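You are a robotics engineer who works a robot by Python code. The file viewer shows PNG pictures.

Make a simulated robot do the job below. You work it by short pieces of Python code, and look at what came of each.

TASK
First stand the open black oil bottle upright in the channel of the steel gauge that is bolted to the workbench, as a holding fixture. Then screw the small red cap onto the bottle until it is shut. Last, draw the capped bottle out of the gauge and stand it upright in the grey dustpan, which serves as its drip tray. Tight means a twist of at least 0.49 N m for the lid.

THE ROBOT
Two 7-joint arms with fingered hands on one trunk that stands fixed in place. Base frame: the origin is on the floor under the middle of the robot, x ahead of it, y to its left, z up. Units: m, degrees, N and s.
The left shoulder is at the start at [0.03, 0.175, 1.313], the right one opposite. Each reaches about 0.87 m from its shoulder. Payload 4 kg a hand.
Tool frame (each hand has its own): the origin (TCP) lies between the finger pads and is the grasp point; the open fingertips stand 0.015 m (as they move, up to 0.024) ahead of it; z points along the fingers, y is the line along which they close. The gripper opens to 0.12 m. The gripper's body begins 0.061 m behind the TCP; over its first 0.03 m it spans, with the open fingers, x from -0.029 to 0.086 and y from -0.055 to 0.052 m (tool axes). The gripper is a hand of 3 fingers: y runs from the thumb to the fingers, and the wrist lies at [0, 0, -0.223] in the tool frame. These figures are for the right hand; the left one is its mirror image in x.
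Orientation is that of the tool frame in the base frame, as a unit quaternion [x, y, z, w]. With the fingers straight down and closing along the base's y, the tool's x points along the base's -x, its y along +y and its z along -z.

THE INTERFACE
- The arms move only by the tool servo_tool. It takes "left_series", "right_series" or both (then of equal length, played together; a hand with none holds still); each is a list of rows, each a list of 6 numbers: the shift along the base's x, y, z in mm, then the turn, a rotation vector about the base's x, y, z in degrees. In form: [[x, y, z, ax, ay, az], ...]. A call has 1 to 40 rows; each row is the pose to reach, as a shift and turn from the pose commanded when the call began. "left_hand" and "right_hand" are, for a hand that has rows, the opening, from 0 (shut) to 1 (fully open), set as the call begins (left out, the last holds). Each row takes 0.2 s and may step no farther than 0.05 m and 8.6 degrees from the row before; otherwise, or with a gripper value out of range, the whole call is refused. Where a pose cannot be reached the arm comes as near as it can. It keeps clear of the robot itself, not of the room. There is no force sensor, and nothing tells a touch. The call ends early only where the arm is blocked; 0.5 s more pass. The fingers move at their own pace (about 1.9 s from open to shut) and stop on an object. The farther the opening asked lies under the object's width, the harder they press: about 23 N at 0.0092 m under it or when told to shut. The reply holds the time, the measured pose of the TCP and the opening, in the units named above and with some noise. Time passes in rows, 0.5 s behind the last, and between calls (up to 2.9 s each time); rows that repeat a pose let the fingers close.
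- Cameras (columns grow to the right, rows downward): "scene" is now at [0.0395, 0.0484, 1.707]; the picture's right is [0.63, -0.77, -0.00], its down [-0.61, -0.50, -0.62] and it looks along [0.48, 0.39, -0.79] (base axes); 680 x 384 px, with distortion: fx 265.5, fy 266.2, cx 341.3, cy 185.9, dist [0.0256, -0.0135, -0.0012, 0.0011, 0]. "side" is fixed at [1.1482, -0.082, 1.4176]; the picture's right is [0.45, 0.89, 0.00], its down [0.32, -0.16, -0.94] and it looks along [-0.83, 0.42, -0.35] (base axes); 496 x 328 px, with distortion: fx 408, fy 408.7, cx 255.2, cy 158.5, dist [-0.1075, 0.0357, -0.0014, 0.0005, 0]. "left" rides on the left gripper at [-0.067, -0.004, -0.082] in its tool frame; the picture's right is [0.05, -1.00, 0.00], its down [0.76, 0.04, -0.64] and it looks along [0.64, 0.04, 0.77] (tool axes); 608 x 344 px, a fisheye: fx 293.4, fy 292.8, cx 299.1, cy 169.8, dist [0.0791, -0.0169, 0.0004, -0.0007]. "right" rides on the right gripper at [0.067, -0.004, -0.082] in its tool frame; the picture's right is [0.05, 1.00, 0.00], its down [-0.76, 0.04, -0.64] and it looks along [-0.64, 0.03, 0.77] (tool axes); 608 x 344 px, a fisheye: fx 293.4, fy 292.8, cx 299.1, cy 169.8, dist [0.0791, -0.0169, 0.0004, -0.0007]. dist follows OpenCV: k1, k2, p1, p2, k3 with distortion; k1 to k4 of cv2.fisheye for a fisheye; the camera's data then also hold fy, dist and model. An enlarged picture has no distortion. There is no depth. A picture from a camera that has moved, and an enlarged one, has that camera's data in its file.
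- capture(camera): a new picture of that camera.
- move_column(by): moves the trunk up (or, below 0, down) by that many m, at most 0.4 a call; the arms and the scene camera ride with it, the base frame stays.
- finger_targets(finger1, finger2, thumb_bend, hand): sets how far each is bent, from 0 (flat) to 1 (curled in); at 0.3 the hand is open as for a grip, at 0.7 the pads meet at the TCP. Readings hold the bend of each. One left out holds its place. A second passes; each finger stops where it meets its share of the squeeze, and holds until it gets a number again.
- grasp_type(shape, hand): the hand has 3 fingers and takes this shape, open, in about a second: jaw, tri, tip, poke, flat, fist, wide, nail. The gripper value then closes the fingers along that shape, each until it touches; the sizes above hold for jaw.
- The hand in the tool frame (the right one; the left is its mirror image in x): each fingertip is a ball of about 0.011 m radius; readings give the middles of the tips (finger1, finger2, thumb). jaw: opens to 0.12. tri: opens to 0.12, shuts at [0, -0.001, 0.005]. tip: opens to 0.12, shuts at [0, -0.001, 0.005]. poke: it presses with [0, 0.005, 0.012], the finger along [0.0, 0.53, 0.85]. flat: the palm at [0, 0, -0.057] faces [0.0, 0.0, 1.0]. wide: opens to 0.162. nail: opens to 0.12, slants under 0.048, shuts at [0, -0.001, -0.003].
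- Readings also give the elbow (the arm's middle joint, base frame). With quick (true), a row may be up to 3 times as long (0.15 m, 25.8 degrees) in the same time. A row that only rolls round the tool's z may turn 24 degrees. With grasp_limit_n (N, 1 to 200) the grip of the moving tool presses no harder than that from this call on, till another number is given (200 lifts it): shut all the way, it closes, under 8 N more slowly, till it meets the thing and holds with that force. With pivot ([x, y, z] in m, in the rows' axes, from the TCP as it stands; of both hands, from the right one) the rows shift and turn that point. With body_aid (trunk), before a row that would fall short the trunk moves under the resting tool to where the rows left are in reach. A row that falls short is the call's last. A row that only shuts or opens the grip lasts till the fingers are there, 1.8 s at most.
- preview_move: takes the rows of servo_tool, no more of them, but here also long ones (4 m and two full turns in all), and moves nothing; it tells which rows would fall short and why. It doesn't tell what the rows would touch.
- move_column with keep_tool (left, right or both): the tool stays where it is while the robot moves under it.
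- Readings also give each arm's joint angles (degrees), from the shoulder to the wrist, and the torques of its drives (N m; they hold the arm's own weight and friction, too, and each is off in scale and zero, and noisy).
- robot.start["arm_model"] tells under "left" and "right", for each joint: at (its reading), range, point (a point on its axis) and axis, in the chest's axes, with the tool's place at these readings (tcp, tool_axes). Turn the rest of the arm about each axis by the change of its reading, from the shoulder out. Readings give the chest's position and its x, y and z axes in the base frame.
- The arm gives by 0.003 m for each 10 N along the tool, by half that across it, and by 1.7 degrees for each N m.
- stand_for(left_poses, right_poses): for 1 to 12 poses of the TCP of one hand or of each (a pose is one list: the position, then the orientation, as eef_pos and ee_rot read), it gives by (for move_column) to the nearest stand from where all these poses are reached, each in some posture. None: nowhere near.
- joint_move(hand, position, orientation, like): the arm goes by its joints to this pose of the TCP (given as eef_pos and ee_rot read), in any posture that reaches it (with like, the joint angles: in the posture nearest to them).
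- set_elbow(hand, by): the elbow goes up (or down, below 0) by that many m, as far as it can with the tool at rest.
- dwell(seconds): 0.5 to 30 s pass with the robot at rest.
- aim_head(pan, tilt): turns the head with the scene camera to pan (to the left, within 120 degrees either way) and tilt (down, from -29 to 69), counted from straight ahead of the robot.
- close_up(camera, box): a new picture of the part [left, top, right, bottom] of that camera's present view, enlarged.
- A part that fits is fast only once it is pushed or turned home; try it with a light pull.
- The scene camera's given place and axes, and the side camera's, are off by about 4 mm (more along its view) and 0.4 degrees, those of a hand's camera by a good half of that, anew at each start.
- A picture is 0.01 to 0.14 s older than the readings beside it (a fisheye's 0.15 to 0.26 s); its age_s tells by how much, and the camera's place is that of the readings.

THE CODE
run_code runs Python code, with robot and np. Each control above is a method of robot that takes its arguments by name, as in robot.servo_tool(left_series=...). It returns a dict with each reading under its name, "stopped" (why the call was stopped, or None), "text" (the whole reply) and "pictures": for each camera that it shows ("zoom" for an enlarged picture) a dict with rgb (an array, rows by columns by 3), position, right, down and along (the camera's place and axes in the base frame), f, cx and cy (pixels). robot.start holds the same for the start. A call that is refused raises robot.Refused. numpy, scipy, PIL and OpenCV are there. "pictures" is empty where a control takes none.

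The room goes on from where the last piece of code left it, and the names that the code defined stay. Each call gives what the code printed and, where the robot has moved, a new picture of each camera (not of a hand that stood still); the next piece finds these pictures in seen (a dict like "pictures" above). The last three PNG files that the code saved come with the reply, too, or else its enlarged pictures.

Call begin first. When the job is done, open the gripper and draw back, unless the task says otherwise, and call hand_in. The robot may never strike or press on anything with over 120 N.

Request:
begin()

```text
The code runs in /workdir/runs/start0.
clock: 0.0
left_eef_pos: [0.3855, 0.4347, 1.3208]
left_ee_rot: [0.0, 1.0, 0.0, 0.0]
left_finger_gap: 0.12
left_shape: jaw
left_bend: [0.3, 0.3, 0.3]
left_fingertips: [[-0.0149, 0.0711, 0.0056], [0.0146, 0.0705, 0.0054], [0.0003, -0.0718, 0.0025]]
left_joint angles: [18.0, 8.2, -7.9, 92.1, -17.8, 71.7, 68.7]
left_joint torques: [-3.6, -15.38, 2.19, -3.89, -0.02, -0.05, 0.01]
left_elbow: [0.108, 0.3134, 1.6121]
right_eef_pos: [0.4446, 0.0375, 1.3284]
right_ee_rot: [0.0, 1.0, 0.0, 0.0]
right_finger_gap: 0.1198
right_shape: jaw
right_bend: [0.3, 0.3, 0.3]
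right_fingertips: [[0.0143, 0.0692, 0.0048], [-0.0156, 0.0699, 0.005], [-0.0003, -0.0721, 0.0035]]
right_joint angles: [-37.3, 33.3, -4.7, 84.1, -14.7, 74.4, -51.4]
right_joint torques: [-4.81, -12.27, 1.44, -5.95, 0.06, -0.03, -0.08]
right_elbow: [0.2042, -0.1452, 1.6035]
trunk travel left (down, up): [-0.375, 0.165]
chest position: [-0.0004, -0.0001, 1.3138]
chest axes: [[1.0, -0.0002, -0.0003], [0.0002, 1.0, -0.0001], [0.0003, 0.0001, 1.0]]
head pan, tilt: [39.3, 51.7]
at 0 s; pictures: scene, right, left, side
```

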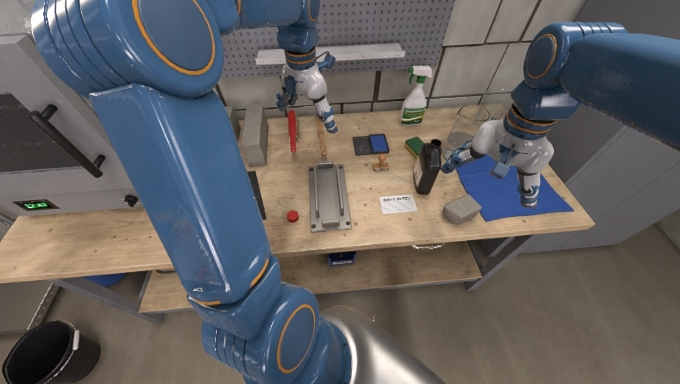

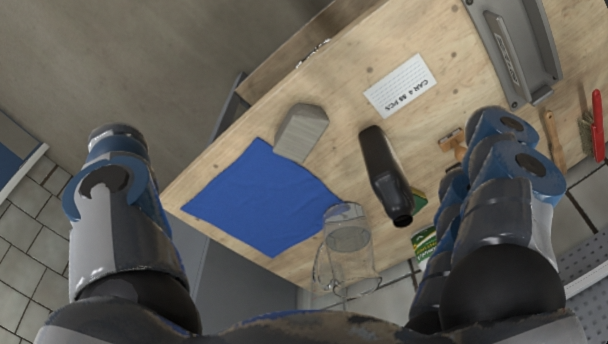

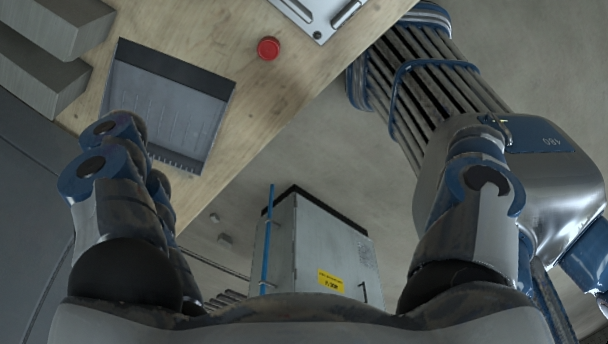

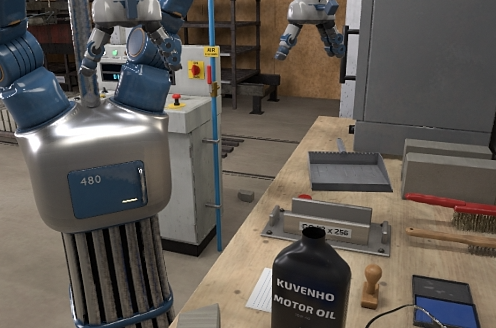

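```python
import json, cv2
from PIL import Image
s=robot.start
print(s.keys())
for k,v in s['pictures'].items():
    print(k,{a:(b if a!='rgb' else b.shape) for a,b in v.items()})
print(s['arm_model'])
r=robot.close_up(camera='scene',box=[270,130,400,250])
print({a:(b if a!='rgb' else b.shape) for a,b in r['pictures']['zoom'].items()})
r2=robot.close_up(camera='scene',box=[380,110,500,230])
r3=robot.close_up(camera='side',box=[240,130,420,328])
```

```text
dict_keys(['stopped', 'text', 'clock', 'left_eef_pos', 'left_ee_rot', 'left_finger_gap', 'left_shape', 'left_bend', 'left_fingertips', 'left_joint angles', 'left_joint torques', 'left_elbow', 'right_eef_pos', 'right_ee_rot', 'right_finger_gap', 'right_shape', 'right_bend', 'right_fingertips', 'right_joint angles', 'right_joint torques', 'right_elbow', 'trunk travel left (down, up)', 'chest position', 'chest axes', 'head pan, tilt', 'pictures', 'arm_model'])
scene {'position': array([0.0395, 0.0484, 1.707 ]), 'right': array([ 6.336e-01, -7.737e-01, -2.000e-04]), 'down': array([-0.6074, -0.4973, -0.6194]), 'along': array([ 0.4792,  0.3925, -0.7851]), 'f': 265.5, 'cx': 341.3, 'cy': 185.9, 'fy': 266.2, 'dist': array([ 0.0256, -0.0135, -0.0012,  0.0011,  0.    ]), 'model': 'radial', 'age_s': 0.022, 'rgb': (384, 680, 3)}
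right {'position': array([0.3775, 0.0356, 1.409 ]), 'right': array([-5.420e-02,  9.986e-01, -7.000e-04]), 'down': array([0.7643, 0.0418, 0.6435]), 'along': array([ 0.6425,  0.0343, -0.7655]), 'f': 293.4, 'cx': 299.1, 'cy': 169.8, 'fy': 292.8, 'dist': array([ 0.0791, -0.0169,  0.0004, -0.0007]), 'model': 'fisheye', 'age_s': 0.188, 'rgb': (344, 608, 3)}
left {'position': array([0.4512, 0.4316, 1.4035]), 'right': array([-0.0526, -0.9986, -0.0011]), 'down': array([-0.765 ,  0.0396,  0.6429]), 'along': array([-0.642 ,  0.0346, -0.7659]), 'f': 293.4, 'cx': 299.1, 'cy': 169.8, 'fy': 292.8, 'dist': array([ 0.0791, -0.0169,  0.0004, -0.0007]), 'model': 'fisheye', 'age_s': 0.219, 'rgb': (344, 608, 3)}
side {'position': array([ 1.1482, -0.082 ,  1.4176]), 'right': array([0.4507, 0.8927, 0.    ]), 'down': array([ 0.3161, -0.1596, -0.9352]), 'along': array([-0.8349,  0.4215, -0.3541]), 'f': 408.0, 'cx': 255.2, 'cy': 158.5, 'fy': 408.7, 'dist': array([-0.1075,  0.0357, -0.0014,  0.0005,  0.    ]), 'model': 'radial', 'age_s': 0.044, 'rgb': (328, 496, 3)}
{'left': {'at': [17.95, 8.19, -7.92, 92.07, -17.8, 71.69, 68.71], 'range': [[-129.0, 129.0], [-84.0, 118.0], [-147.0, 147.0], [2.0, 147.0], [-164.0, 164.0], [-115.0, 115.0], [-172.0, 172.0]], 'point': [[0.0296, 0.1201, -0.1501], [0.0296, 0.1749, 0.0002], [0.0431, 0.2129, 0.0915], [0.1066, 0.3145, 0.2946], [0.1996, 0.3625, 0.2963], [0.3845, 0.4345, 0.2307], [0.3845, 0.4345, 0.1607]], 'axis': [[-0.0003, 0.3428, 0.9394], [-0.3081, 0.8937, -0.3262], [-0.1353, -0.3806, -0.9148], [-0.435, 0.8524, -0.2903], [-0.8848, -0.3446, 0.3138], [-0.363, 0.9318, 0.0], [-0.0004, -0.0001, 1.0]], 'slides': [False, False, False, False, False, False, False], 'tcp': [0.3845, 0.4346, 0.0081], 'tool_axes': [[-1.0, 0.0001, -0.0004], [0.0001, 1.0, 0.0001], [0.0004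, 0.0001, -1.0]]}, 'right': {'at': [-37.31, 33.28, -4.66, 84.12, -14.66, 74.42, -51.41], 'range': [[-129.0, 129.0], [-84.0, 118.0], [-147.0, 147.0], [2.0, 147.0], [-164.0, 164.0], [-115.0, 115.0], [-172.0, 172.0]], 'point': [[0.0296, -0.1202, -0.1501], [0.0296, -0.1751, 0.0002], [0.0731, -0.1725, 0.09], [0.2004, -0.1449, 0.2865], [0.2874, -0.0871, 0.2937], [0.4447, 0.0384, 0.2376], [0.4447, 0.0384, 0.1676]], 'axis': [[0.0003, 0.343, -0.9394], [-0.6062, 0.7471, 0.2726], [0.4362, 0.0257, 0.8995], [-0.5502, 0.7986, 0.2439], [0.7531, 0.6007, -0.2684], [-0.6236, 0.7817, 0.0001], [0.0001, 0.0002, -1.0]], 'slides': [False, False, False, False, False, False, False], 'tcp': [0.4447, 0.0384, 0.015], 'tool_axes': [[-1.0, 0.0002, -0.0001], [0.0002, 1.0, 0.0002], [0.0001, 0.0002, -1.0]]}}
{'position': array([0.0395, 0.0484, 1.707 ]), 'right': array([ 6.336e-01, -7.737e-01, -2.000e-04]), 'down': array([-0.6074, -0.4973, -0.6194]), 'along': array([ 0.4792,  0.3925, -0.7851]), 'f': 855.0, 'cx': 360.3, 'cy': 179.2, 'age_s': 0.022, 'rgb': (385, 680, 3)}
at 0 s; pictures: 002_zoom.png, 003_zoom.png, 004_zoom.png
```

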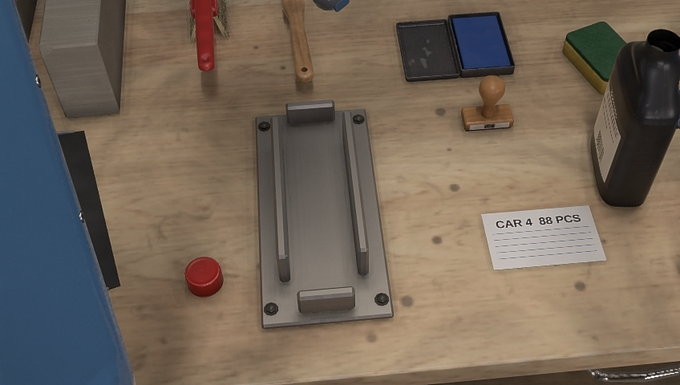

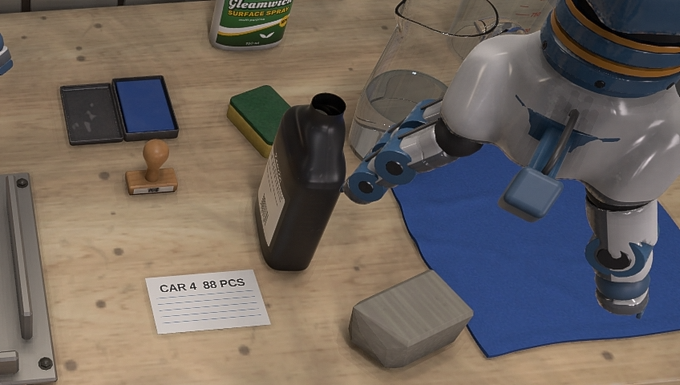

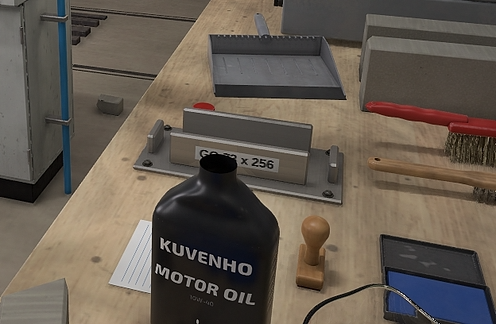

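```python
from scipy.spatial.transform import Rotation as R
def cam_axes(p): 
    M=np.stack([p['right'],p['down'],p['along']],1); return M
def Kof(p): return np.array([[p['f'],0,p['cx']],[0,p.get('fy',p['f']),p['cy']],[0,0,1.]])
def ray(p,u,v):
    pt=np.array([[[u,v]]],float); K=Kof(p)
    if p.get('model')=='fisheye':
        x=cv2.fisheye.undistortPoints(pt,K,np.array(p['dist'],float))[0,0]
    elif 'dist' in p:
        x=cv2.undistortPoints(pt,K,np.array(p['dist'],float))[0,0]
    else: x=np.array([(u-p['cx'])/p['f'],(v-p['cy'])/p.get('fy',p['f'])])
    d=cam_axes(p)@np.array([x[0],x[1],1]); return np.array(p['position']),d/np.linalg.norm(d)
def proj(p,X):
    X=np.atleast_2d(np.array(X,float)); c=(X-np.array(p['position']))@cam_axes(p); K=Kof(p)
    if p.get('model')=='fisheye':
        o=cv2.fisheye.projectPoints(c[None],np.zeros(3),np.zeros(3),K,np.array(p['dist'],float))[0][0]
    else:
        o=cv2.projectPoints(c,np.zeros(3),np.zeros(3),K,np.array(p.get('dist',np.zeros(5)),float))[0][:,0]
    return o
def onz(p,u,v,z):
    o,d=ray(p,u,v); return o+d*(z-o[2])/d[2]
def tri(*obs):
    A=np.zeros((3,3));b=np.zeros(3);L=[]
    for p,u,v in obs:
        o,d=ray(p,u,v); P=np.eye(3)-np.outer(d,d);A+=P;b+=P@o;L.append((o,P))
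    X=np.linalg.solve(A,b); return X,[round(float(np.linalg.norm(P@(X-o))),4) for o,P in L]
def save(p,name,scale=1,pts=None):
    im=Image.fromarray(p['rgb'] if isinstance(p,dict) else p)
    if scale!=1: im=im.resize((int(im.width*scale),int(im.height*scale)),Image.LANCZOS)
    if pts is not None:
        from PIL import ImageDraw
        d=ImageDraw.Draw(im)
        for q in proj(p,pts):
            x,y=(q+0.5)*scale-0.5; d.ellipse([x-2,y-2,x+2,y+2],outline=(0,255,0))
    im.save(name)
np.set_printoptions(precision=4,suppress=True)
P0=s['pictures']
zg=r['pictures']['zoom'];zb=r2['pictures']['zoom'];zs=r3['pictures']['zoom']
print('cap',tri((zg,204,273),(zs,204,106),(P0['left'],268,48)))
print('neck',tri((zb,328,104),(zs,218,163),(P0['right'],402,219)))
print('stamp',tri((zb,156,150),(zs,315,226)))
print('bolt near right',tri((zg,382,298),(zs,147,164)))
print('bolt far right',tri((zg,359,119),(zs,328,194)))
zg2=robot.close_up(camera='side',box=[255,190,400,270])['pictures']['zoom']
zd=robot.close_up(camera='side',box=[295,125,415,205])['pictures']['zoom']
zl=robot.close_up(camera='left',box=[70,0,370,200])['pictures']['zoom']
```

```text
cap (array([0.3127, 0.4903, 0.9251]), [0.0023, 0.0022, 0.0004])
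neck (array([0.7307, 0.2222, 1.1109]), [0.0052, 0.0008, 0.0054])
stamp (array([0.7   , 0.3846, 0.9693]), [0.0002, 0.0002])
bolt near right (array([0.4145, 0.3255, 0.9119]), [0.0002, 0.0002])
bolt far right (array([0.5974, 0.5076, 0.9133]), [0.0003, 0.0003])
at 0 s; pictures: 005_zoom.png, 006_zoom.png, 007_zoom.png
```

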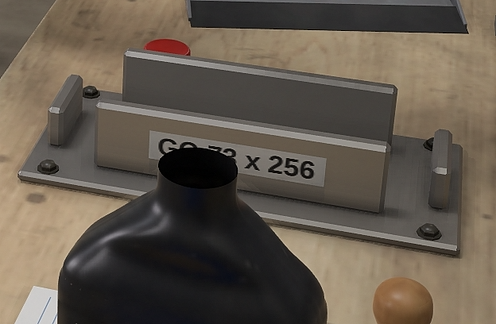

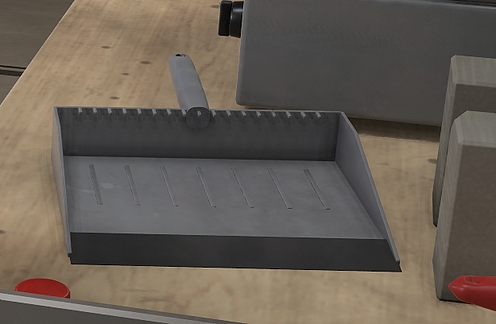

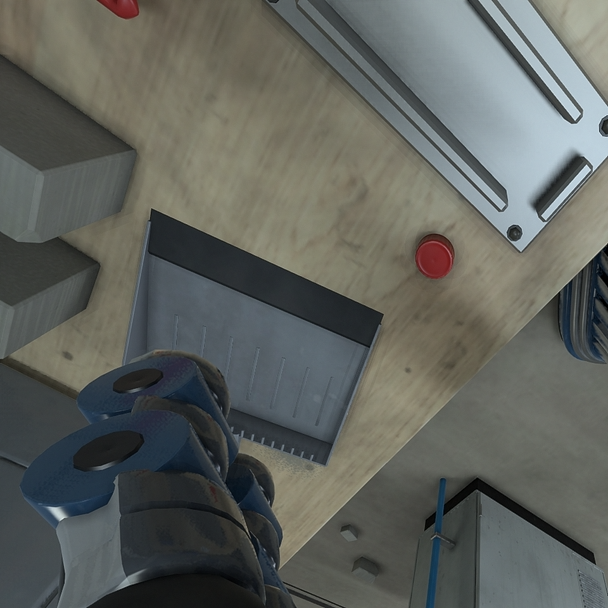

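```python
def ortho(p,z,x0,x1,y0,y1,res=0.001):
    xs=np.arange(x1,x0,-res); ys=np.arange(y1,y0,-res)
    X,Y=np.meshgrid(xs,ys,indexing='ij')
    pts=np.stack([X.ravel(),Y.ravel(),np.full(X.size,z)],1)
    uv=proj(p,pts).reshape(X.shape+(2,)).astype(np.float32)
    im=cv2.remap(p['rgb'],uv[...,0],uv[...,1],cv2.INTER_CUBIC)
    im=np.ascontiguousarray(im)
    for x in np.arange(np.ceil(x0*10)/10,x1,0.1):
        i=int(round((x1-x)/res)); cv2.line(im,(0,i),(12,i),(0,255,0),1); cv2.putText(im,'%.1f'%x,(14,i+4),0,0.4,(0,255,0))
        for y in np.arange(np.ceil(y0*10)/10,y1,0.1):
            j=int(round((y1-y)/res)); cv2.drawMarker(im,(j,i),(0,255,0),cv2.MARKER_CROSS,5); cv2.putText(im,'%.1f'%y,(j-10,12),0,0.4,(0,255,0))
    return im
Image.fromarray(ortho(P0['scene'],0.90,0.1,1.0,-0.1,0.95,0.0012)).save('o1.png')
print('bolt near left',tri((zg,272,309),(zg2,91,91),(zl,514,232)))
print('bolt near right',tri((zg,382,298),(zg2,47,165),(zl,606,126)))
print('bolt far right',tri((zg,359,119),(zg2,428,230)))
print('bolt far left',tri((zg,264,126),(zg2,431,143)))
print('left wall near top',tri((zg,283,258),(zg2,126,53),(zl,503,203)))
print('right wall near top',tri((zg,364,250),(zg2,98,103),(zl,577,115)))
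print('left wall far top',tri((zg,276,118),(zg2,395,87)))
print('right wall far top',tri((zg,347,112),(zg2,389,144)))
print('pan lip corners',tri((zd,70,263),(zl,383,315)),tri((zd,401,271),(zl,151,209)))
print('pan back top',tri((zd,54,107),(zl,326,464)))
zb2=robot.close_up(camera='side',box=[240,215,380,328])['pictures']['zoom']
zb3=robot.close_up(camera='right',box=[320,110,460,240])['pictures']['zoom']
save(zb2,'zb2.png',1.5);save(zb3,'zb3.png',1)
```

```text
bolt near left (array([0.3293, 0.4089, 0.9129]), [0.002, 0.0017, 0.0017])
bolt near right (array([0.4115, 0.3266, 0.9132]), [0.0027, 0.0005, 0.0029])
bolt far right (array([0.5967, 0.507 , 0.9144]), [0.0004, 0.0004])
bolt far left (array([0.5123, 0.5899, 0.9143]), [0.0006, 0.0006])
left wall near top (array([0.3639, 0.4196, 0.9589]), [0.0013, 0.0002, 0.0012])
right wall near top (array([0.4232, 0.3602, 0.96  ]), [0.0021, 0.0004, 0.0022])
left wall far top (array([0.5028, 0.5566, 0.9623]), [0.0009, 0.0009])
right wall far top (array([0.5627, 0.4977, 0.9626]), [0.0008, 0.0008])
pan lip corners (array([0.2461, 0.5594, 0.9023]), [0.0014, 0.0014]) (array([0.3654, 0.7689, 0.9006]), [0.0022, 0.0022])
pan back top (array([0.0697, 0.6604, 0.9522]), [0.0011, 0.0011])
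at 0 s; pictures: o1.png, zb2.png, zb3.png
```

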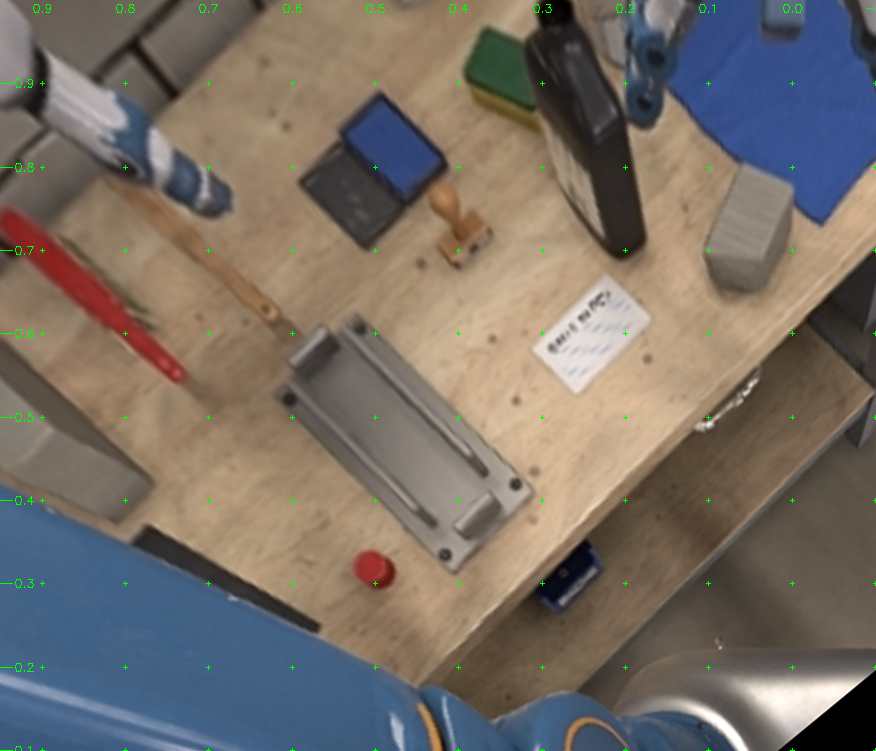

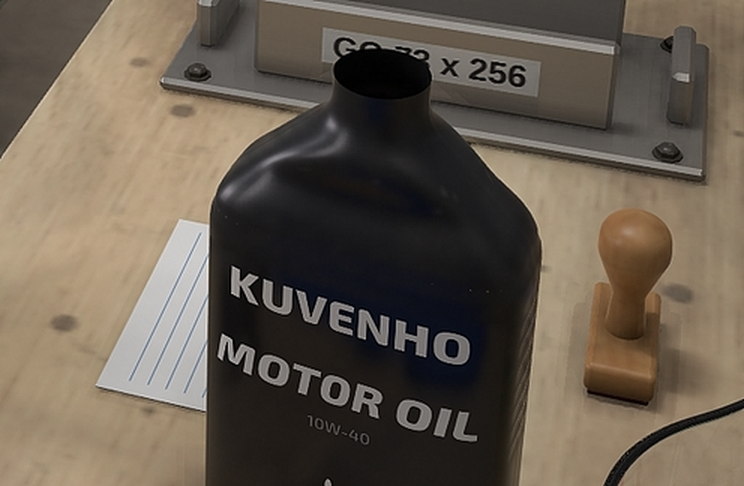

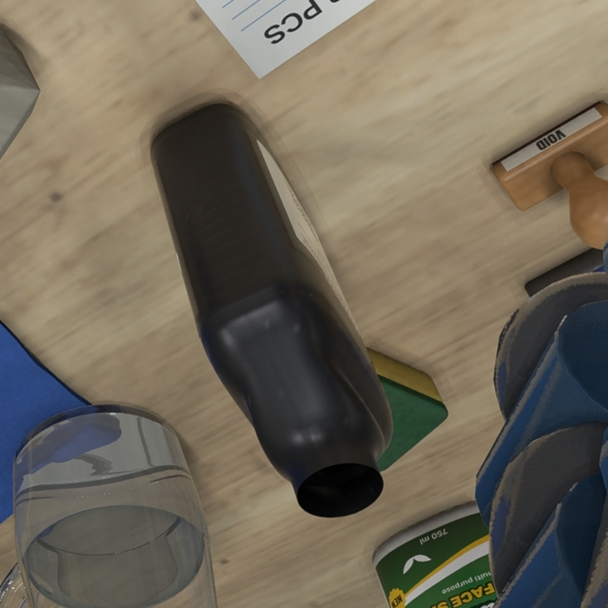

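```python
print('neck',tri((zb,328,104),(zb2,382/1.5,73/1.5),(zb3,340,490)))
for nm,p,a,b in [('zb2',zb2,(334/1.5,70/1.5),(431/1.5,78/1.5)),('zb3',zb3,(297,496),(383,483)),('zb',zb,(311,103),(346,106))]:
    print(nm,onz(p,*a,1.11),onz(p,*b,1.11),np.linalg.norm(onz(p,*a,1.11)-onz(p,*b,1.11)))
print(onz(zb3,155,135,0.903),onz(zb3,228,102,0.903),onz(zb,268,266,0.903),onz(zb,305,268,0.903),onz(zb,254,218,0.903))
AM=s['arm_model']
def fk(hand,q,chest=np.array([0,0,1.3138])):
    m=AM[hand]; Rm=np.eye(3); t=np.zeros(3); pts=[]
    for i in range(7):
        a=np.array(m['axis'][i]); a=a/np.linalg.norm(a); p=np.array(m['point'][i])
        pts.append(Rm@p+t+chest)
        Ri=R.from_rotvec(a*np.radians(q[i]-m['at'][i])).as_matrix()
        t=Rm@(p-Ri@p)+t; Rm=Rm@Ri
    return Rm@np.array(m['tcp'])+t+chest, Rm@np.array(m['tool_axes']).T, np.array(pts)
from scipy.optimize import least_squares
def ik(hand,pos,Rt,q0,chest=np.array([0,0,1.3138]),w=0.0002):
    rg=np.array(AM[hand]['range']); q0=np.clip(q0,rg[:,0]+1,rg[:,1]-1)
    def f(q):
        p,Rm,_=fk(hand,q,chest)
        return np.r_[(p-pos)*10,R.from_matrix(Rm@Rt.T).as_rotvec()*2,(q-q0)*w]
    o=least_squares(f,q0,bounds=(rg[:,0],rg[:,1])); return o.x,np.linalg.norm(o.fun[:6])
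def side_R(hand,h,pitch):
    h=np.radians(h);pi=np.radians(pitch)
    z=np.array([np.cos(h)*np.cos(pi),np.sin(h)*np.cos(pi),-np.sin(pi)])
    up=np.array([np.cos(h)*np.sin(pi),np.sin(h)*np.sin(pi),np.cos(pi)])
    x=up if hand=='right' else -up
    return np.stack([x,np.cross(z,x),z],1)
def Q(M): return R.from_matrix(M).as_quat().tolist()
for pitch in [0,15,30]:
  for hand in ['right','left']:
    poses=[[0.73,0.222,1.03]+Q(side_R(hand,30,pitch)),[0.73,0.222,1.13]+Q(side_R(hand,30,pitch)),[0.463,0.458,1.04]+Q(side_R(hand,45,pitch)),[0.463,0.458,1.13]+Q(side_R(hand,45,pitch))]
    try:
        o=robot.stand_for(**{hand+'_poses':poses}); print(pitch,hand,o['text'])
    except Exception as e: print(e)
```

```text
neck (array([0.7319, 0.2228, 1.112 ]), [0.0041, 0.0008, 0.0041])
zb2 [0.7212 0.21   1.11  ] [0.7408 0.237  1.11  ] 0.03343500076666718
zb3 [0.7344 0.2093 1.11  ] [0.7244 0.2417 1.11  ] 0.03390230840954171
zb [0.7298 0.2358 1.11  ] [0.7483 0.2062 1.11  ] 0.03490625782503873
[0.6957 0.1767 0.903 ] [0.6739 0.2103 0.903 ] [0.6847 0.2077 0.903 ] [0.7095 0.1728 0.903 ] [0.7388 0.2574 0.903 ]
0 right by: -0.2
0 left by: -0.2
15 right by: -0.2
15 left by: -0.1
30 right by: None
30 left by: -0.1
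at 0 s; pictures: scene, side
```

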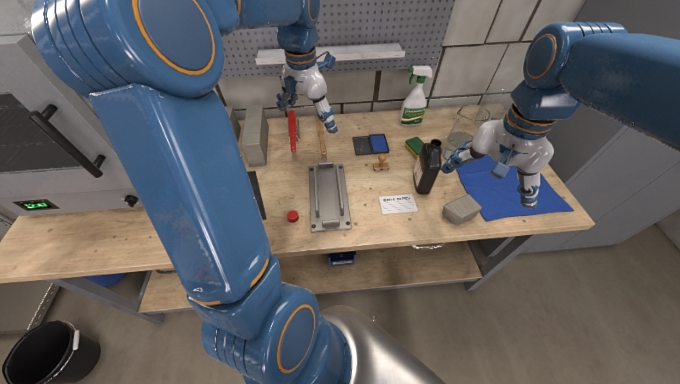

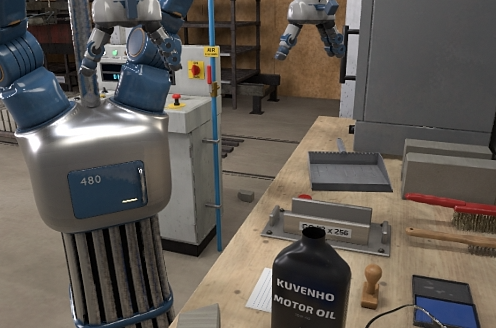

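```python
last=dict(s)
def upd(o):
    global last
    for k,v in o.items():
        if k!='pictures': last[k]=v
    return o
def pose(hand): return np.array(last[hand+'_eef_pos']),R.from_quat(last[hand+'_ee_rot']).as_matrix()
def st(hand):
    p,M=pose(hand); print(hand,'t',last['clock'],'pos',p,'z',M[:,2],'y',M[:,1],'gap',last[hand+'_finger_gap'],'\n   q',last[hand+'_joint angles'],'tq',last[hand+'_joint torques'],'elbow',last[hand+'_elbow'],'chest',last['chest position'][2],'stopped',last['stopped'])
def mkrows(dp,rv,step=0.03,astep=6,ease=True):
    dp=np.array(dp,float);rv=np.array(rv,float)
    n=int(max(1,np.ceil(max(np.linalg.norm(dp)/step,np.linalg.norm(rv)/astep))))
    if ease and n>=2:
        n=min(40,int(np.ceil(n*1.3))); t=np.arange(1,n+1)/n
        a=0.23; vm=1/(1-a)
        ss=np.where(t<a,0.5*vm*t*t/a,np.where(t>1-a,1-0.5*vm*(1-t)**2/a,vm*(t-a/2)))
    else: ss=np.arange(1,n+1)/n
    return [np.r_[dp*1000*k,rv*k].tolist() for k in ss]
def rel(hand,dp=(0,0,0),rv=(0,0,0),step=0.03,astep=6,grip=None,ease=True,preview=False,**kw):
    rows=mkrows(dp,rv,step,astep,ease); a={hand+'_series':rows}
    if preview: return robot.preview_move(**a)['text']
    if grip is not None: a[hand+'_hand']=grip
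    o=upd(robot.servo_tool(**a,**kw))
    if o['stopped']: print('STOPPED',o['stopped'])
    return o
def goto(hand,pos=None,M=None,**kw):
    p,M0=pose(hand)
    dp=np.zeros(3) if pos is None else np.array(pos)-p
    rv=np.zeros(3) if M is None else np.degrees(R.from_matrix(M@M0.T).as_rotvec())
    return rel(hand,dp,rv,**kw)
def down_R(yaw): return R.from_euler('z',yaw,degrees=True).as_matrix()@np.diag([-1.,1,-1])
print(goto('left',[0.313,0.49,1.06],down_R(0),preview=True))
o=goto('left',[0.313,0.49,1.06],down_R(0)); print(o['text']); st('left')
pl1=robot.capture(camera='left')['pictures']['left']
u,v=proj(pl1,[0.313,0.49,0.915])[0]
zc1=robot.close_up(camera='left',box=[int(u-50),int(v-50),int(u+50),int(v+50)])['pictures']['zoom']
```

```text
every row is in reach
left fingertips at the last pose, as now bent (base frame): [[0.327, 0.561, 1.055], [0.297, 0.561, 1.055], [0.312, 0.418, 1.057]]
clock: 3.1
left_eef_pos: [0.3133, 0.4916, 1.0594]
left_ee_rot: [0.0, 1.0, 0.0, 0.0]
left_finger_gap: 0.12
left_shape: jaw
left_bend: [0.3, 0.3, 0.3]
left_fingertips: [[-0.0149, 0.0711, 0.0056], [0.0146, 0.0705, 0.0054], [0.0003, -0.0718, 0.0025]]
left_joint angles: [35.8, 27.4, -14.5, 110.5, -14.1, 28.5, 53.7]
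left_joint torques: [-3.62, -19.56, 0.77, -2.3, 0.02, -0.11, 0.04]
left_elbow: [0.1743, 0.3794, 1.5342]
right_eef_pos: [0.445, 0.0375, 1.3281]
right_ee_rot: [0.0, 1.0, 0.0, 0.0]
right_finger_gap: 0.1198
right_shape: jaw
right_bend: [0.3, 0.3, 0.3]
right_fingertips: [[0.0143, 0.0692, 0.0048], [-0.0156, 0.0699, 0.005], [-0.0003, -0.0721, 0.0035]]
right_joint angles: [-37.3, 33.4, -4.7, 84.0, -14.7, 74.4, -51.4]
right_joint torques: [-5.4, -12.61, 1.67, -6.14, 0.08, -0.02, -0.11]
right_elbow: [0.2006, -0.1427, 1.5998]
left joints allow a turn about the tool's z of: [260.0, -180.0]
trunk travel left (down, up): [-0.375, 0.165]
chest position: [-0.0004, -0.0002, 1.3138]
chest axes: [[1.0, -0.0002, -0.0003], [0.0002, 1.0, 0.0], [0.0003, 0.0, 1.0]]
head pan, tilt: [39.3, 51.7]
left t 3.1 pos [0.3133 0.4916 1.0594] z [ 0.  0. -1.] y [0. 1. 0.] gap 0.12 
   q [35.8, 27.4, -14.5, 110.5, -14.1, 28.5, 53.7] tq [-3.62, -19.56, 0.77, -2.3, 0.02, -0.11, 0.04] elbow [0.1743, 0.3794, 1.5342] chest 1.3138 stopped None
Traceback (most recent call last):
  File "code5", line 37, in <module>
    zc1=robot.close_up(camera='left',box=[int(u-50),int(v-50),int(u+50),int(v+50)])['pictures']['zoom']
        ~~~~~~~~~~~~~~^^^^^^^^^^^^^^^^^^^^^^^^^^^^^^^^^^^^^^^^^^^^^^^^^^^^^^^^^^^^^
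Refused: -3 is not a number from 0 to 344
at 3 s; pictures: scene, left, side
```

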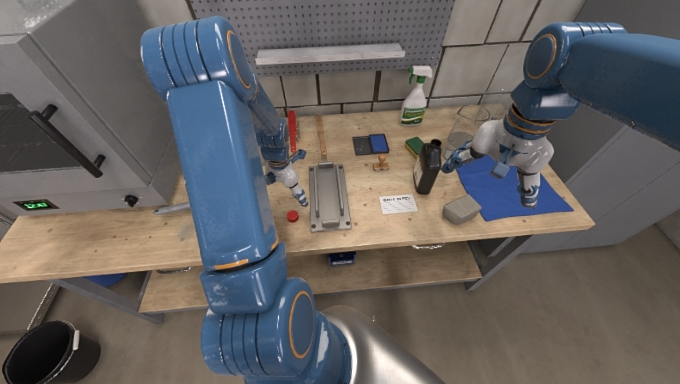

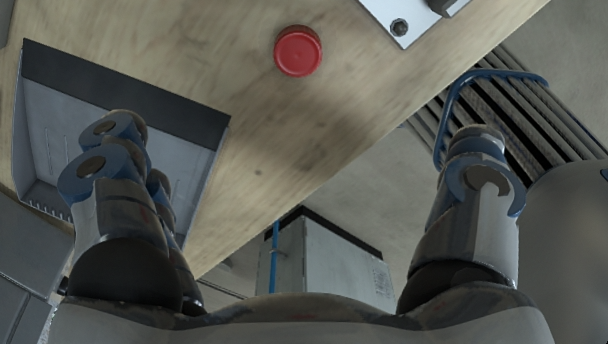

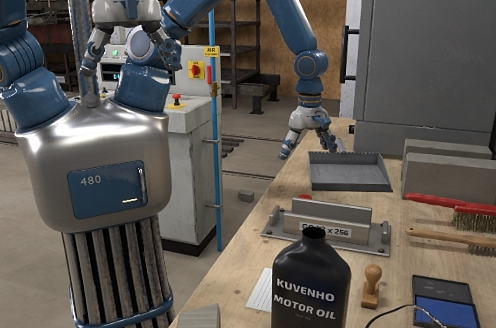

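```python
def zoom(cam,X,half=50):
    p=robot.capture(camera=cam)['pictures'][cam]
    u,v=proj(p,X)[0]; H,W=p['rgb'].shape[:2]
    u=min(max(u,half),W-half); v=min(max(v,half),H-half)
    return robot.close_up(camera=cam,box=[int(u-half),int(v-half),int(u+half),int(v+half)])['pictures']['zoom']
zc1=zoom('left',[0.313,0.49,0.915],50)
goto('left',[0.43,0.49,1.06],down_R(0)); st('left')
pl2=robot.capture(camera='left')['pictures']['left']
zc2=zoom('left',[0.313,0.49,0.915],45)
save(zc1,'a.png');save(zc2,'b.png')
```

```text
left t 5.4 pos [0.4282 0.4886 1.0612] z [ 0.  0. -1.] y [0. 1. 0.] gap 0.12 
   q [29.7, 39.0, -11.5, 88.8, -13.0, 41.0, 61.1] tq [-5.05, -23.28, 1.2, -3.09, 0.07, 0.01, -0.03] elbow [0.2313, 0.3725, 1.493] chest 1.3122 stopped None
at 5 s; pictures: scene, left, side, a.png, b.png
```

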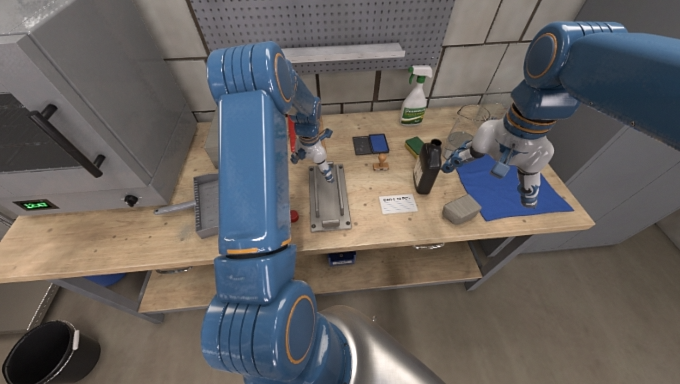

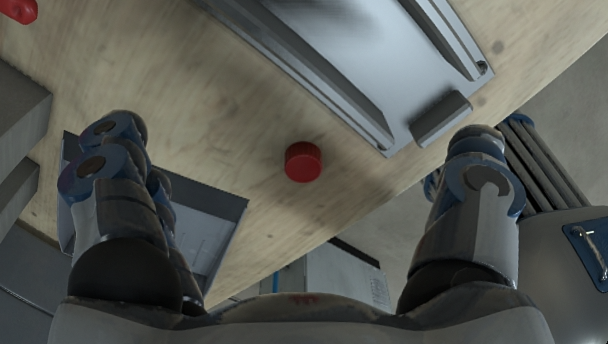

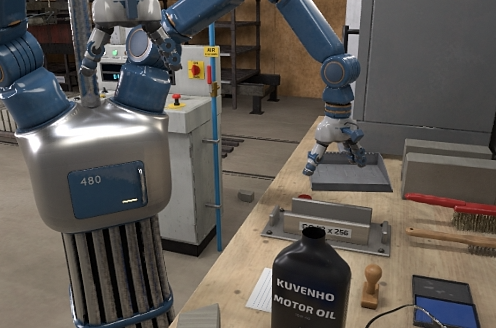

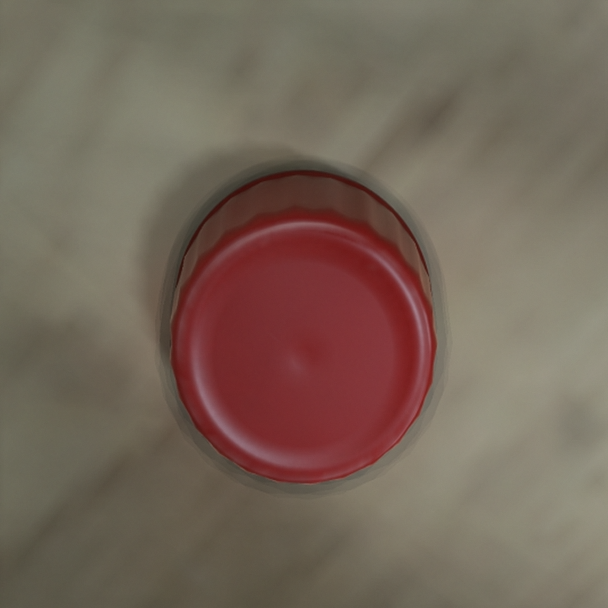

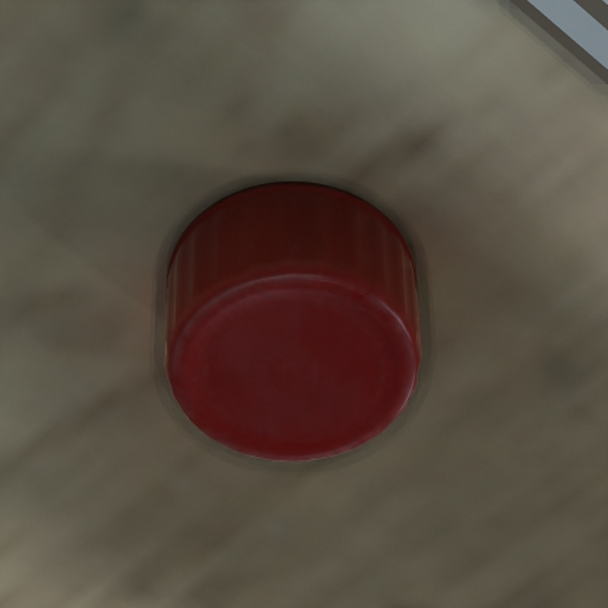

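```python
def circ_res(p,pts,c,rad,z): return [np.linalg.norm(onz(p,u,v,z)[:2]-c)-rad for u,v in pts]
t1=[(172,350),(436,345),(300,483),(300,211),(210,445),(395,443),(205,258),(398,250)]
b1=[(300,170),(230,195),(380,195)]
t2=[(168,368),(419,368),(292,460),(295,272),(205,434),(385,432)]
b2=[(292,181),(215,204),(370,205)]
def f(x): return np.r_[circ_res(zc1,t1,x[:2],x[2],x[3]),circ_res(zc1,b1,x[:2],x[2],x[4]),circ_res(zc2,t2,x[:2],x[2],x[3]),circ_res(zc2,b2,x[:2],x[2],x[4])]
o=least_squares(f,[0.313,0.49,0.018,0.92,0.9]); print(o.x,o.fun)
cap0=o.x.copy()
# IK exploration for right side grasp
ch=np.array([0,0,1.1138])
rng=np.random.default_rng(0)
rg=np.array(AM['right']['range'])
for nm,pos,M in [('pre',[0.60,0.147,1.05],side_R('right',32,10)),('grasp',[0.73,0.222,1.03],side_R('right',32,10)),('gauge',[0.463,0.458,1.04],side_R('right',45,10))]:
    print(nm)
    for i in range(8):
        q,e=ik('right',np.array(pos),M,rng.uniform(rg[:,0],rg[:,1])*0.6,ch)
        if e<0.005: print(np.round(q),fk('right',q,ch)[2][3])
```

```text
[0.3093 0.4912 0.0183 0.9252 0.9031] [-0.0004  0.0004  0.0001 -0.0001  0.      0.     -0.0004  0.0003 -0.
 -0.0001  0.0005  0.0006 -0.0003 -0.0004 -0.0002  0.0003 -0.0001 -0.
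  0.0003 -0.0004]
pre
[-32.  52.  -8. 108.  -3. -49.  80.] [ 0.2723 -0.0983  1.3314]
[  7.  62.  42. 108.   4. -50.  31.] [ 0.3371 -0.2313  1.2337]
[ 14.  70.  54. 108.   6. -51.  17.] [ 0.3466 -0.2551  1.1856]
grasp
[ -55.  112. -101.   61.   -9.  -36. -170.] [0.2358 0.087  1.0847]
[  2.  94.  68.  61.  12. -29. -11.] [ 0.3619 -0.1433  1.0889]
[-14.  77.  25.  61.   3. -25.  44.] [ 0.3484 -0.1029  1.1862]
[-15.  76.  21.  61.   2. -25.  49.] [ 0.3455 -0.0967  1.1921]
[-24.  74.   3.  61.  -3. -25.  71.] [ 0.33   -0.065   1.2124]
[ -1.  88.  58.  61.  10. -28.   2.] [ 0.3625 -0.14    1.1162]
[  4. 104.  87.  61.  12. -31. -33.] [ 0.3541 -0.1367  1.0414]
gauge
[-41.  79.  27.  74.  22. -45.  36.] [0.2694 0.0318 1.2224]
[-43.  78.  23.  74.  23. -44.  39.] [0.2618 0.0367 1.2292]
[-20. 110.  81.  74.   3. -54. -16.] [ 0.311  -0.0051  1.0511]
[  99.  -84.  140.   74. -160.   27.  -72.] [0.1042 0.1288 1.2329]
[-27.  92.  55.  74.  14. -51.  10.] [0.3124 0.0011 1.1461]
[-36.  83.  37.  74.  20. -47.  27.] [0.2881 0.0193 1.2004]
at 5 s; pictures: none, as the robot has not moved
```

```python
goto('left',[0.40,0.49,1.20],down_R(0))
goto('left',[0.20,0.56,1.36],down_R(0)); st('left')
M=side_R('right',32,10)
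q,e=ik('right',np.array([0.58,0.13,1.33]),M,np.array([-15,50,20,105,0,-50,55.])); print(q,e,fk('right',q)[2][3])
o=upd(robot.joint_move(hand='right',position=[0.58,0.13,1.33],orientation=Q(M),like=q.tolist())); st('right')
```

```text
left t 10.8 pos [0.2006 0.5604 1.3607] z [ 0.  0. -1.] y [0. 1. 0.] gap 0.12 
   q [34.6, -4.2, -21.2, 90.7, -12.9, 76.6, 35.1] tq [-0.63, -12.1, 1.26, -4.24, 0.15, -0.13, -0.02] elbow [0.0314, 0.3048, 1.6207] chest 1.3122 stopped None
[-12.9993  40.0024  19.125  112.9237   7.0096 -42.0489  55.5147] 2.7735748011603712e-05 [ 0.2607 -0.1935  1.5554]
right t 13.7 pos [0.581  0.1298 1.3297] z [ 0.834   0.5239 -0.173 ] y [ 0.5319 -0.8468  0.    ] gap 0.1198 
   q [-12.3, 40.0, 20.1, 113.0, 7.3, -42.2, 54.7] tq [-5.65, -13.32, 4.19, -4.98, -0.51, -1.08, -0.13] elbow [0.2589, -0.1942, 1.5531] chest 1.3123 stopped None
at 14 s; pictures: scene, right, left, side
```

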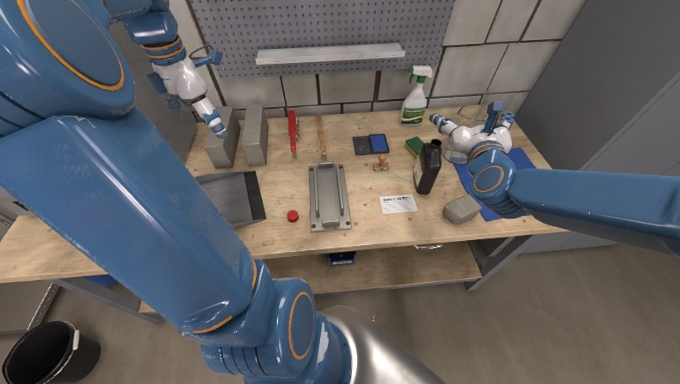

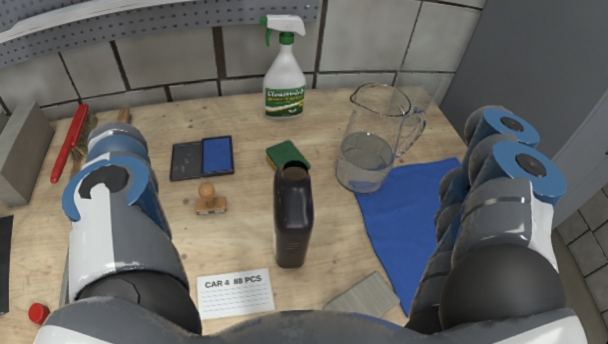

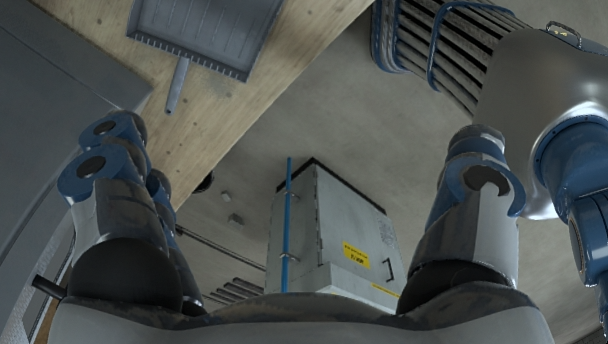

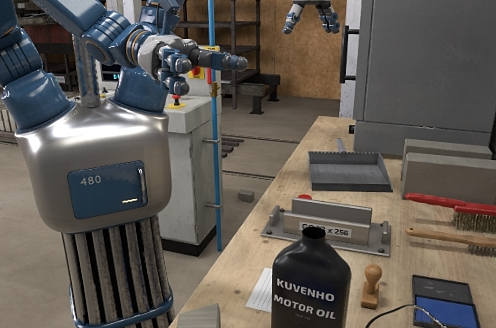

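```python
zr1=zoom('right',[0.73,0.222,1.02],65)
zl1=zoom('left',[0.24,0.70,0.91],100)
o=upd(robot.move_column(by=-0.2)); st('right'); st('left')
zr2=zoom('right',[0.73,0.222,1.02],120)
save(zl1,'c.png');save(zr1,'a.png');save(zr2,'b.png')
```

```text
right t 16.7 pos [0.5803 0.1297 1.13  ] z [ 0.834   0.5239 -0.173 ] y [ 0.5319 -0.8468  0.    ] gap 0.1198 
   q [-12.5, 40.0, 19.7, 113.0, 7.0, -42.2, 55.1] tq [-5.24, -13.33, 3.72, -4.97, -0.49, -1.09, -0.08] elbow [0.2609, -0.1955, 1.3529] chest 1.1132 stopped None
left t 16.7 pos [0.2001 0.5595 1.162 ] z [ 0.  0. -1.] y [0. 1. 0.] gap 0.12 
   q [35.9, -4.2, -20.0, 90.9, -12.8, 76.4, 35.1] tq [-0.45, -12.18, 1.48, -3.89, 0.02, -0.16, 0.0] elbow [0.0332, 0.304, 1.4216] chest 1.1132 stopped None
at 17 s; pictures: scene, right, left, side, c.png, a.png, b.png
```

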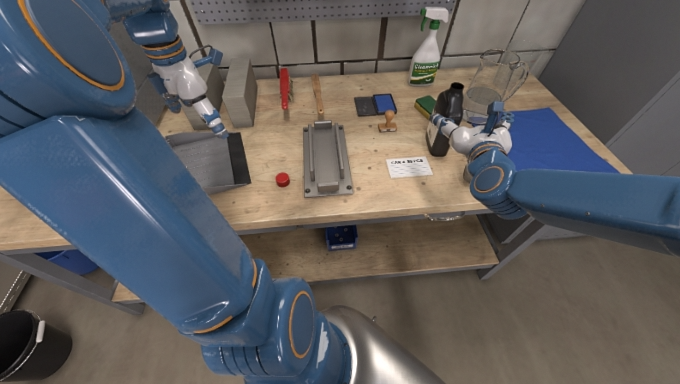

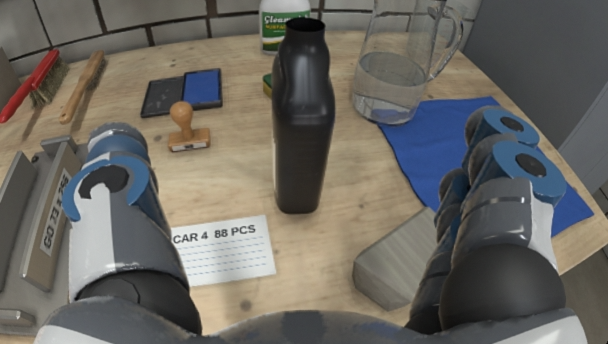

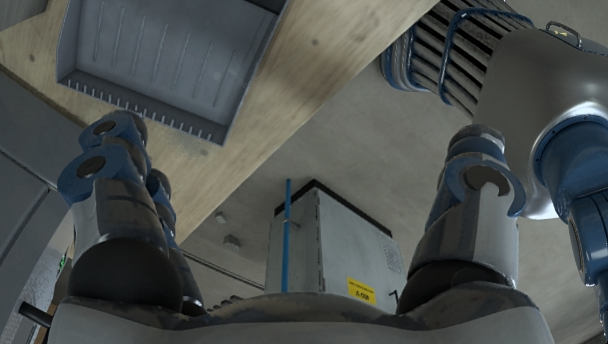

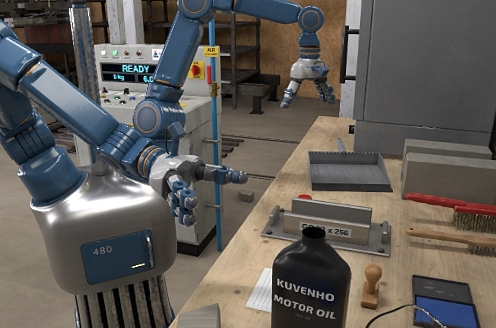

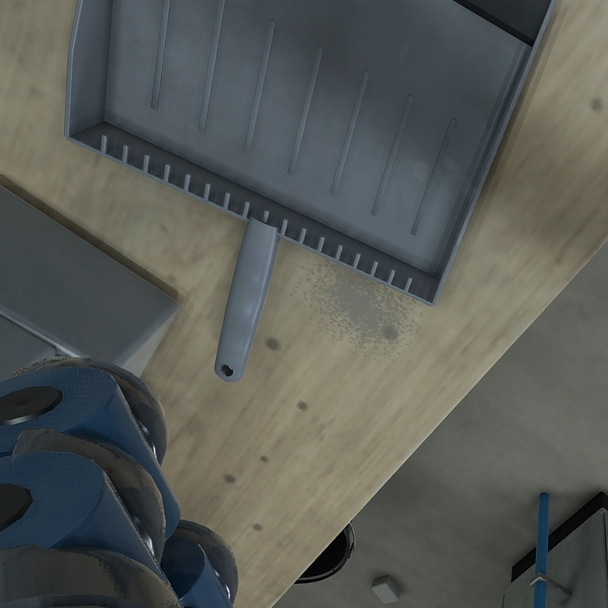

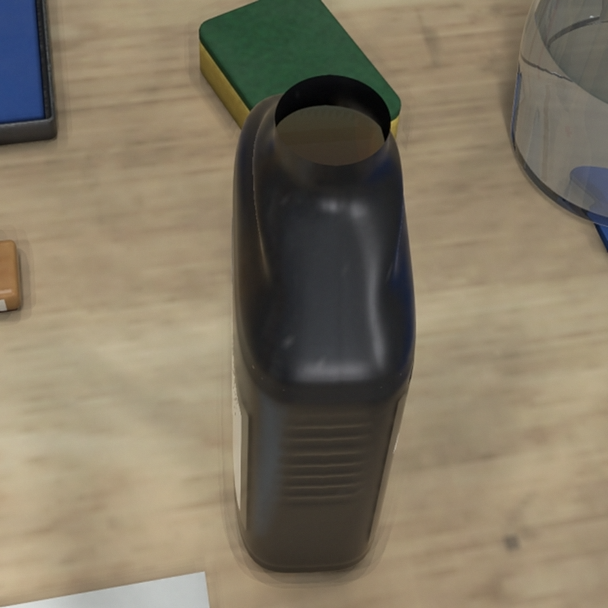

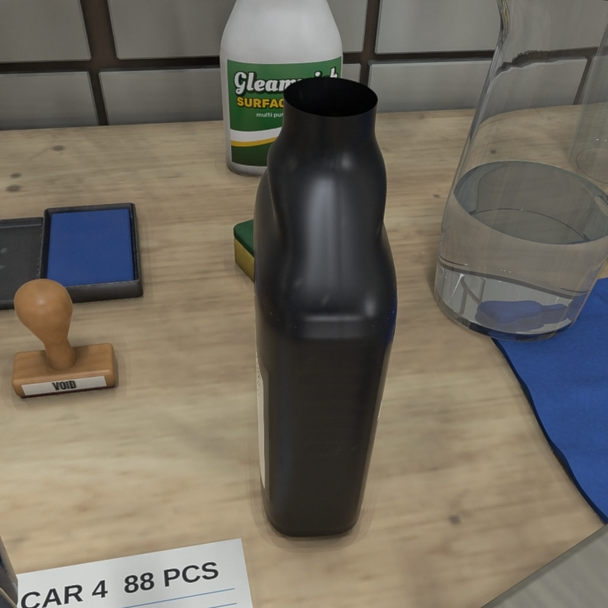

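```python
n1=[(275,120),(390,118),(332,74),(332,166),(290,88),(375,88)]
n2=[(284,97),(378,97),(331,77),(331,117)]
n3=[(297,496),(383,483),(340,463),(340,517)]
n4=[(334/1.5,70/1.5),(431/1.5,78/1.5),(383/1.5,48/1.5),(383/1.5,99/1.5)]
def f(x): return np.r_[circ_res(zr1,n1,x[:2],x[2],x[3]),circ_res(zr2,n2,x[:2],x[2],x[3]),circ_res(zb3,n3,x[:2],x[2],x[3]),0.3*np.array(circ_res(zb2,n4,x[:2],x[2],x[3]))]
o=least_squares(f,[0.73,0.22,0.017,1.11]); print(o.x,o.fun)
print('base near',onz(zr2,316,535,0.903),onz(zr1,305,571,0.903),onz(zb3,188,110,0.903))
def bottle_pts(c,yaw,L=0.105,W=0.048,zs=(0.906,1.0,1.05),rr=0.012):
    out=[]
    for z in zs:
        for sx,sy,a0 in [(1,1,0),(-1,1,90),(-1,-1,180),(1,-1,270)]:
            for a in np.radians(a0+np.arange(0,91,22.5)):
                out.append([sx*(L/2-rr)+rr*np.cos(a),sy*(W/2-rr)+rr*np.sin(a),z])
    out=np.array(out); return out@R.from_euler('z',yaw,degrees=True).as_matrix().T+[c[0],c[1],0]
c=o.x[:2]
B=bottle_pts(c,31)
save(zr1,'a.png',1.3,B);save(zr2,'b.png',1.3,B);save(zb,'c.png',1.5,B)
```

```text
[0.7362 0.2232 0.0179 1.1086] [-0.0024  0.0013  0.0016 -0.0013 -0.0005  0.0026 -0.0027  0.0024 -0.001
  0.0006 -0.0048  0.0041  0.0033 -0.003   0.0008 -0.0007  0.0021 -0.0024]
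base near [0.6868 0.1818 0.903 ] [0.6881 0.1917 0.903 ] [0.6797 0.1908 0.903 ]
at 17 s; pictures: a.png, b.png, c.png
```

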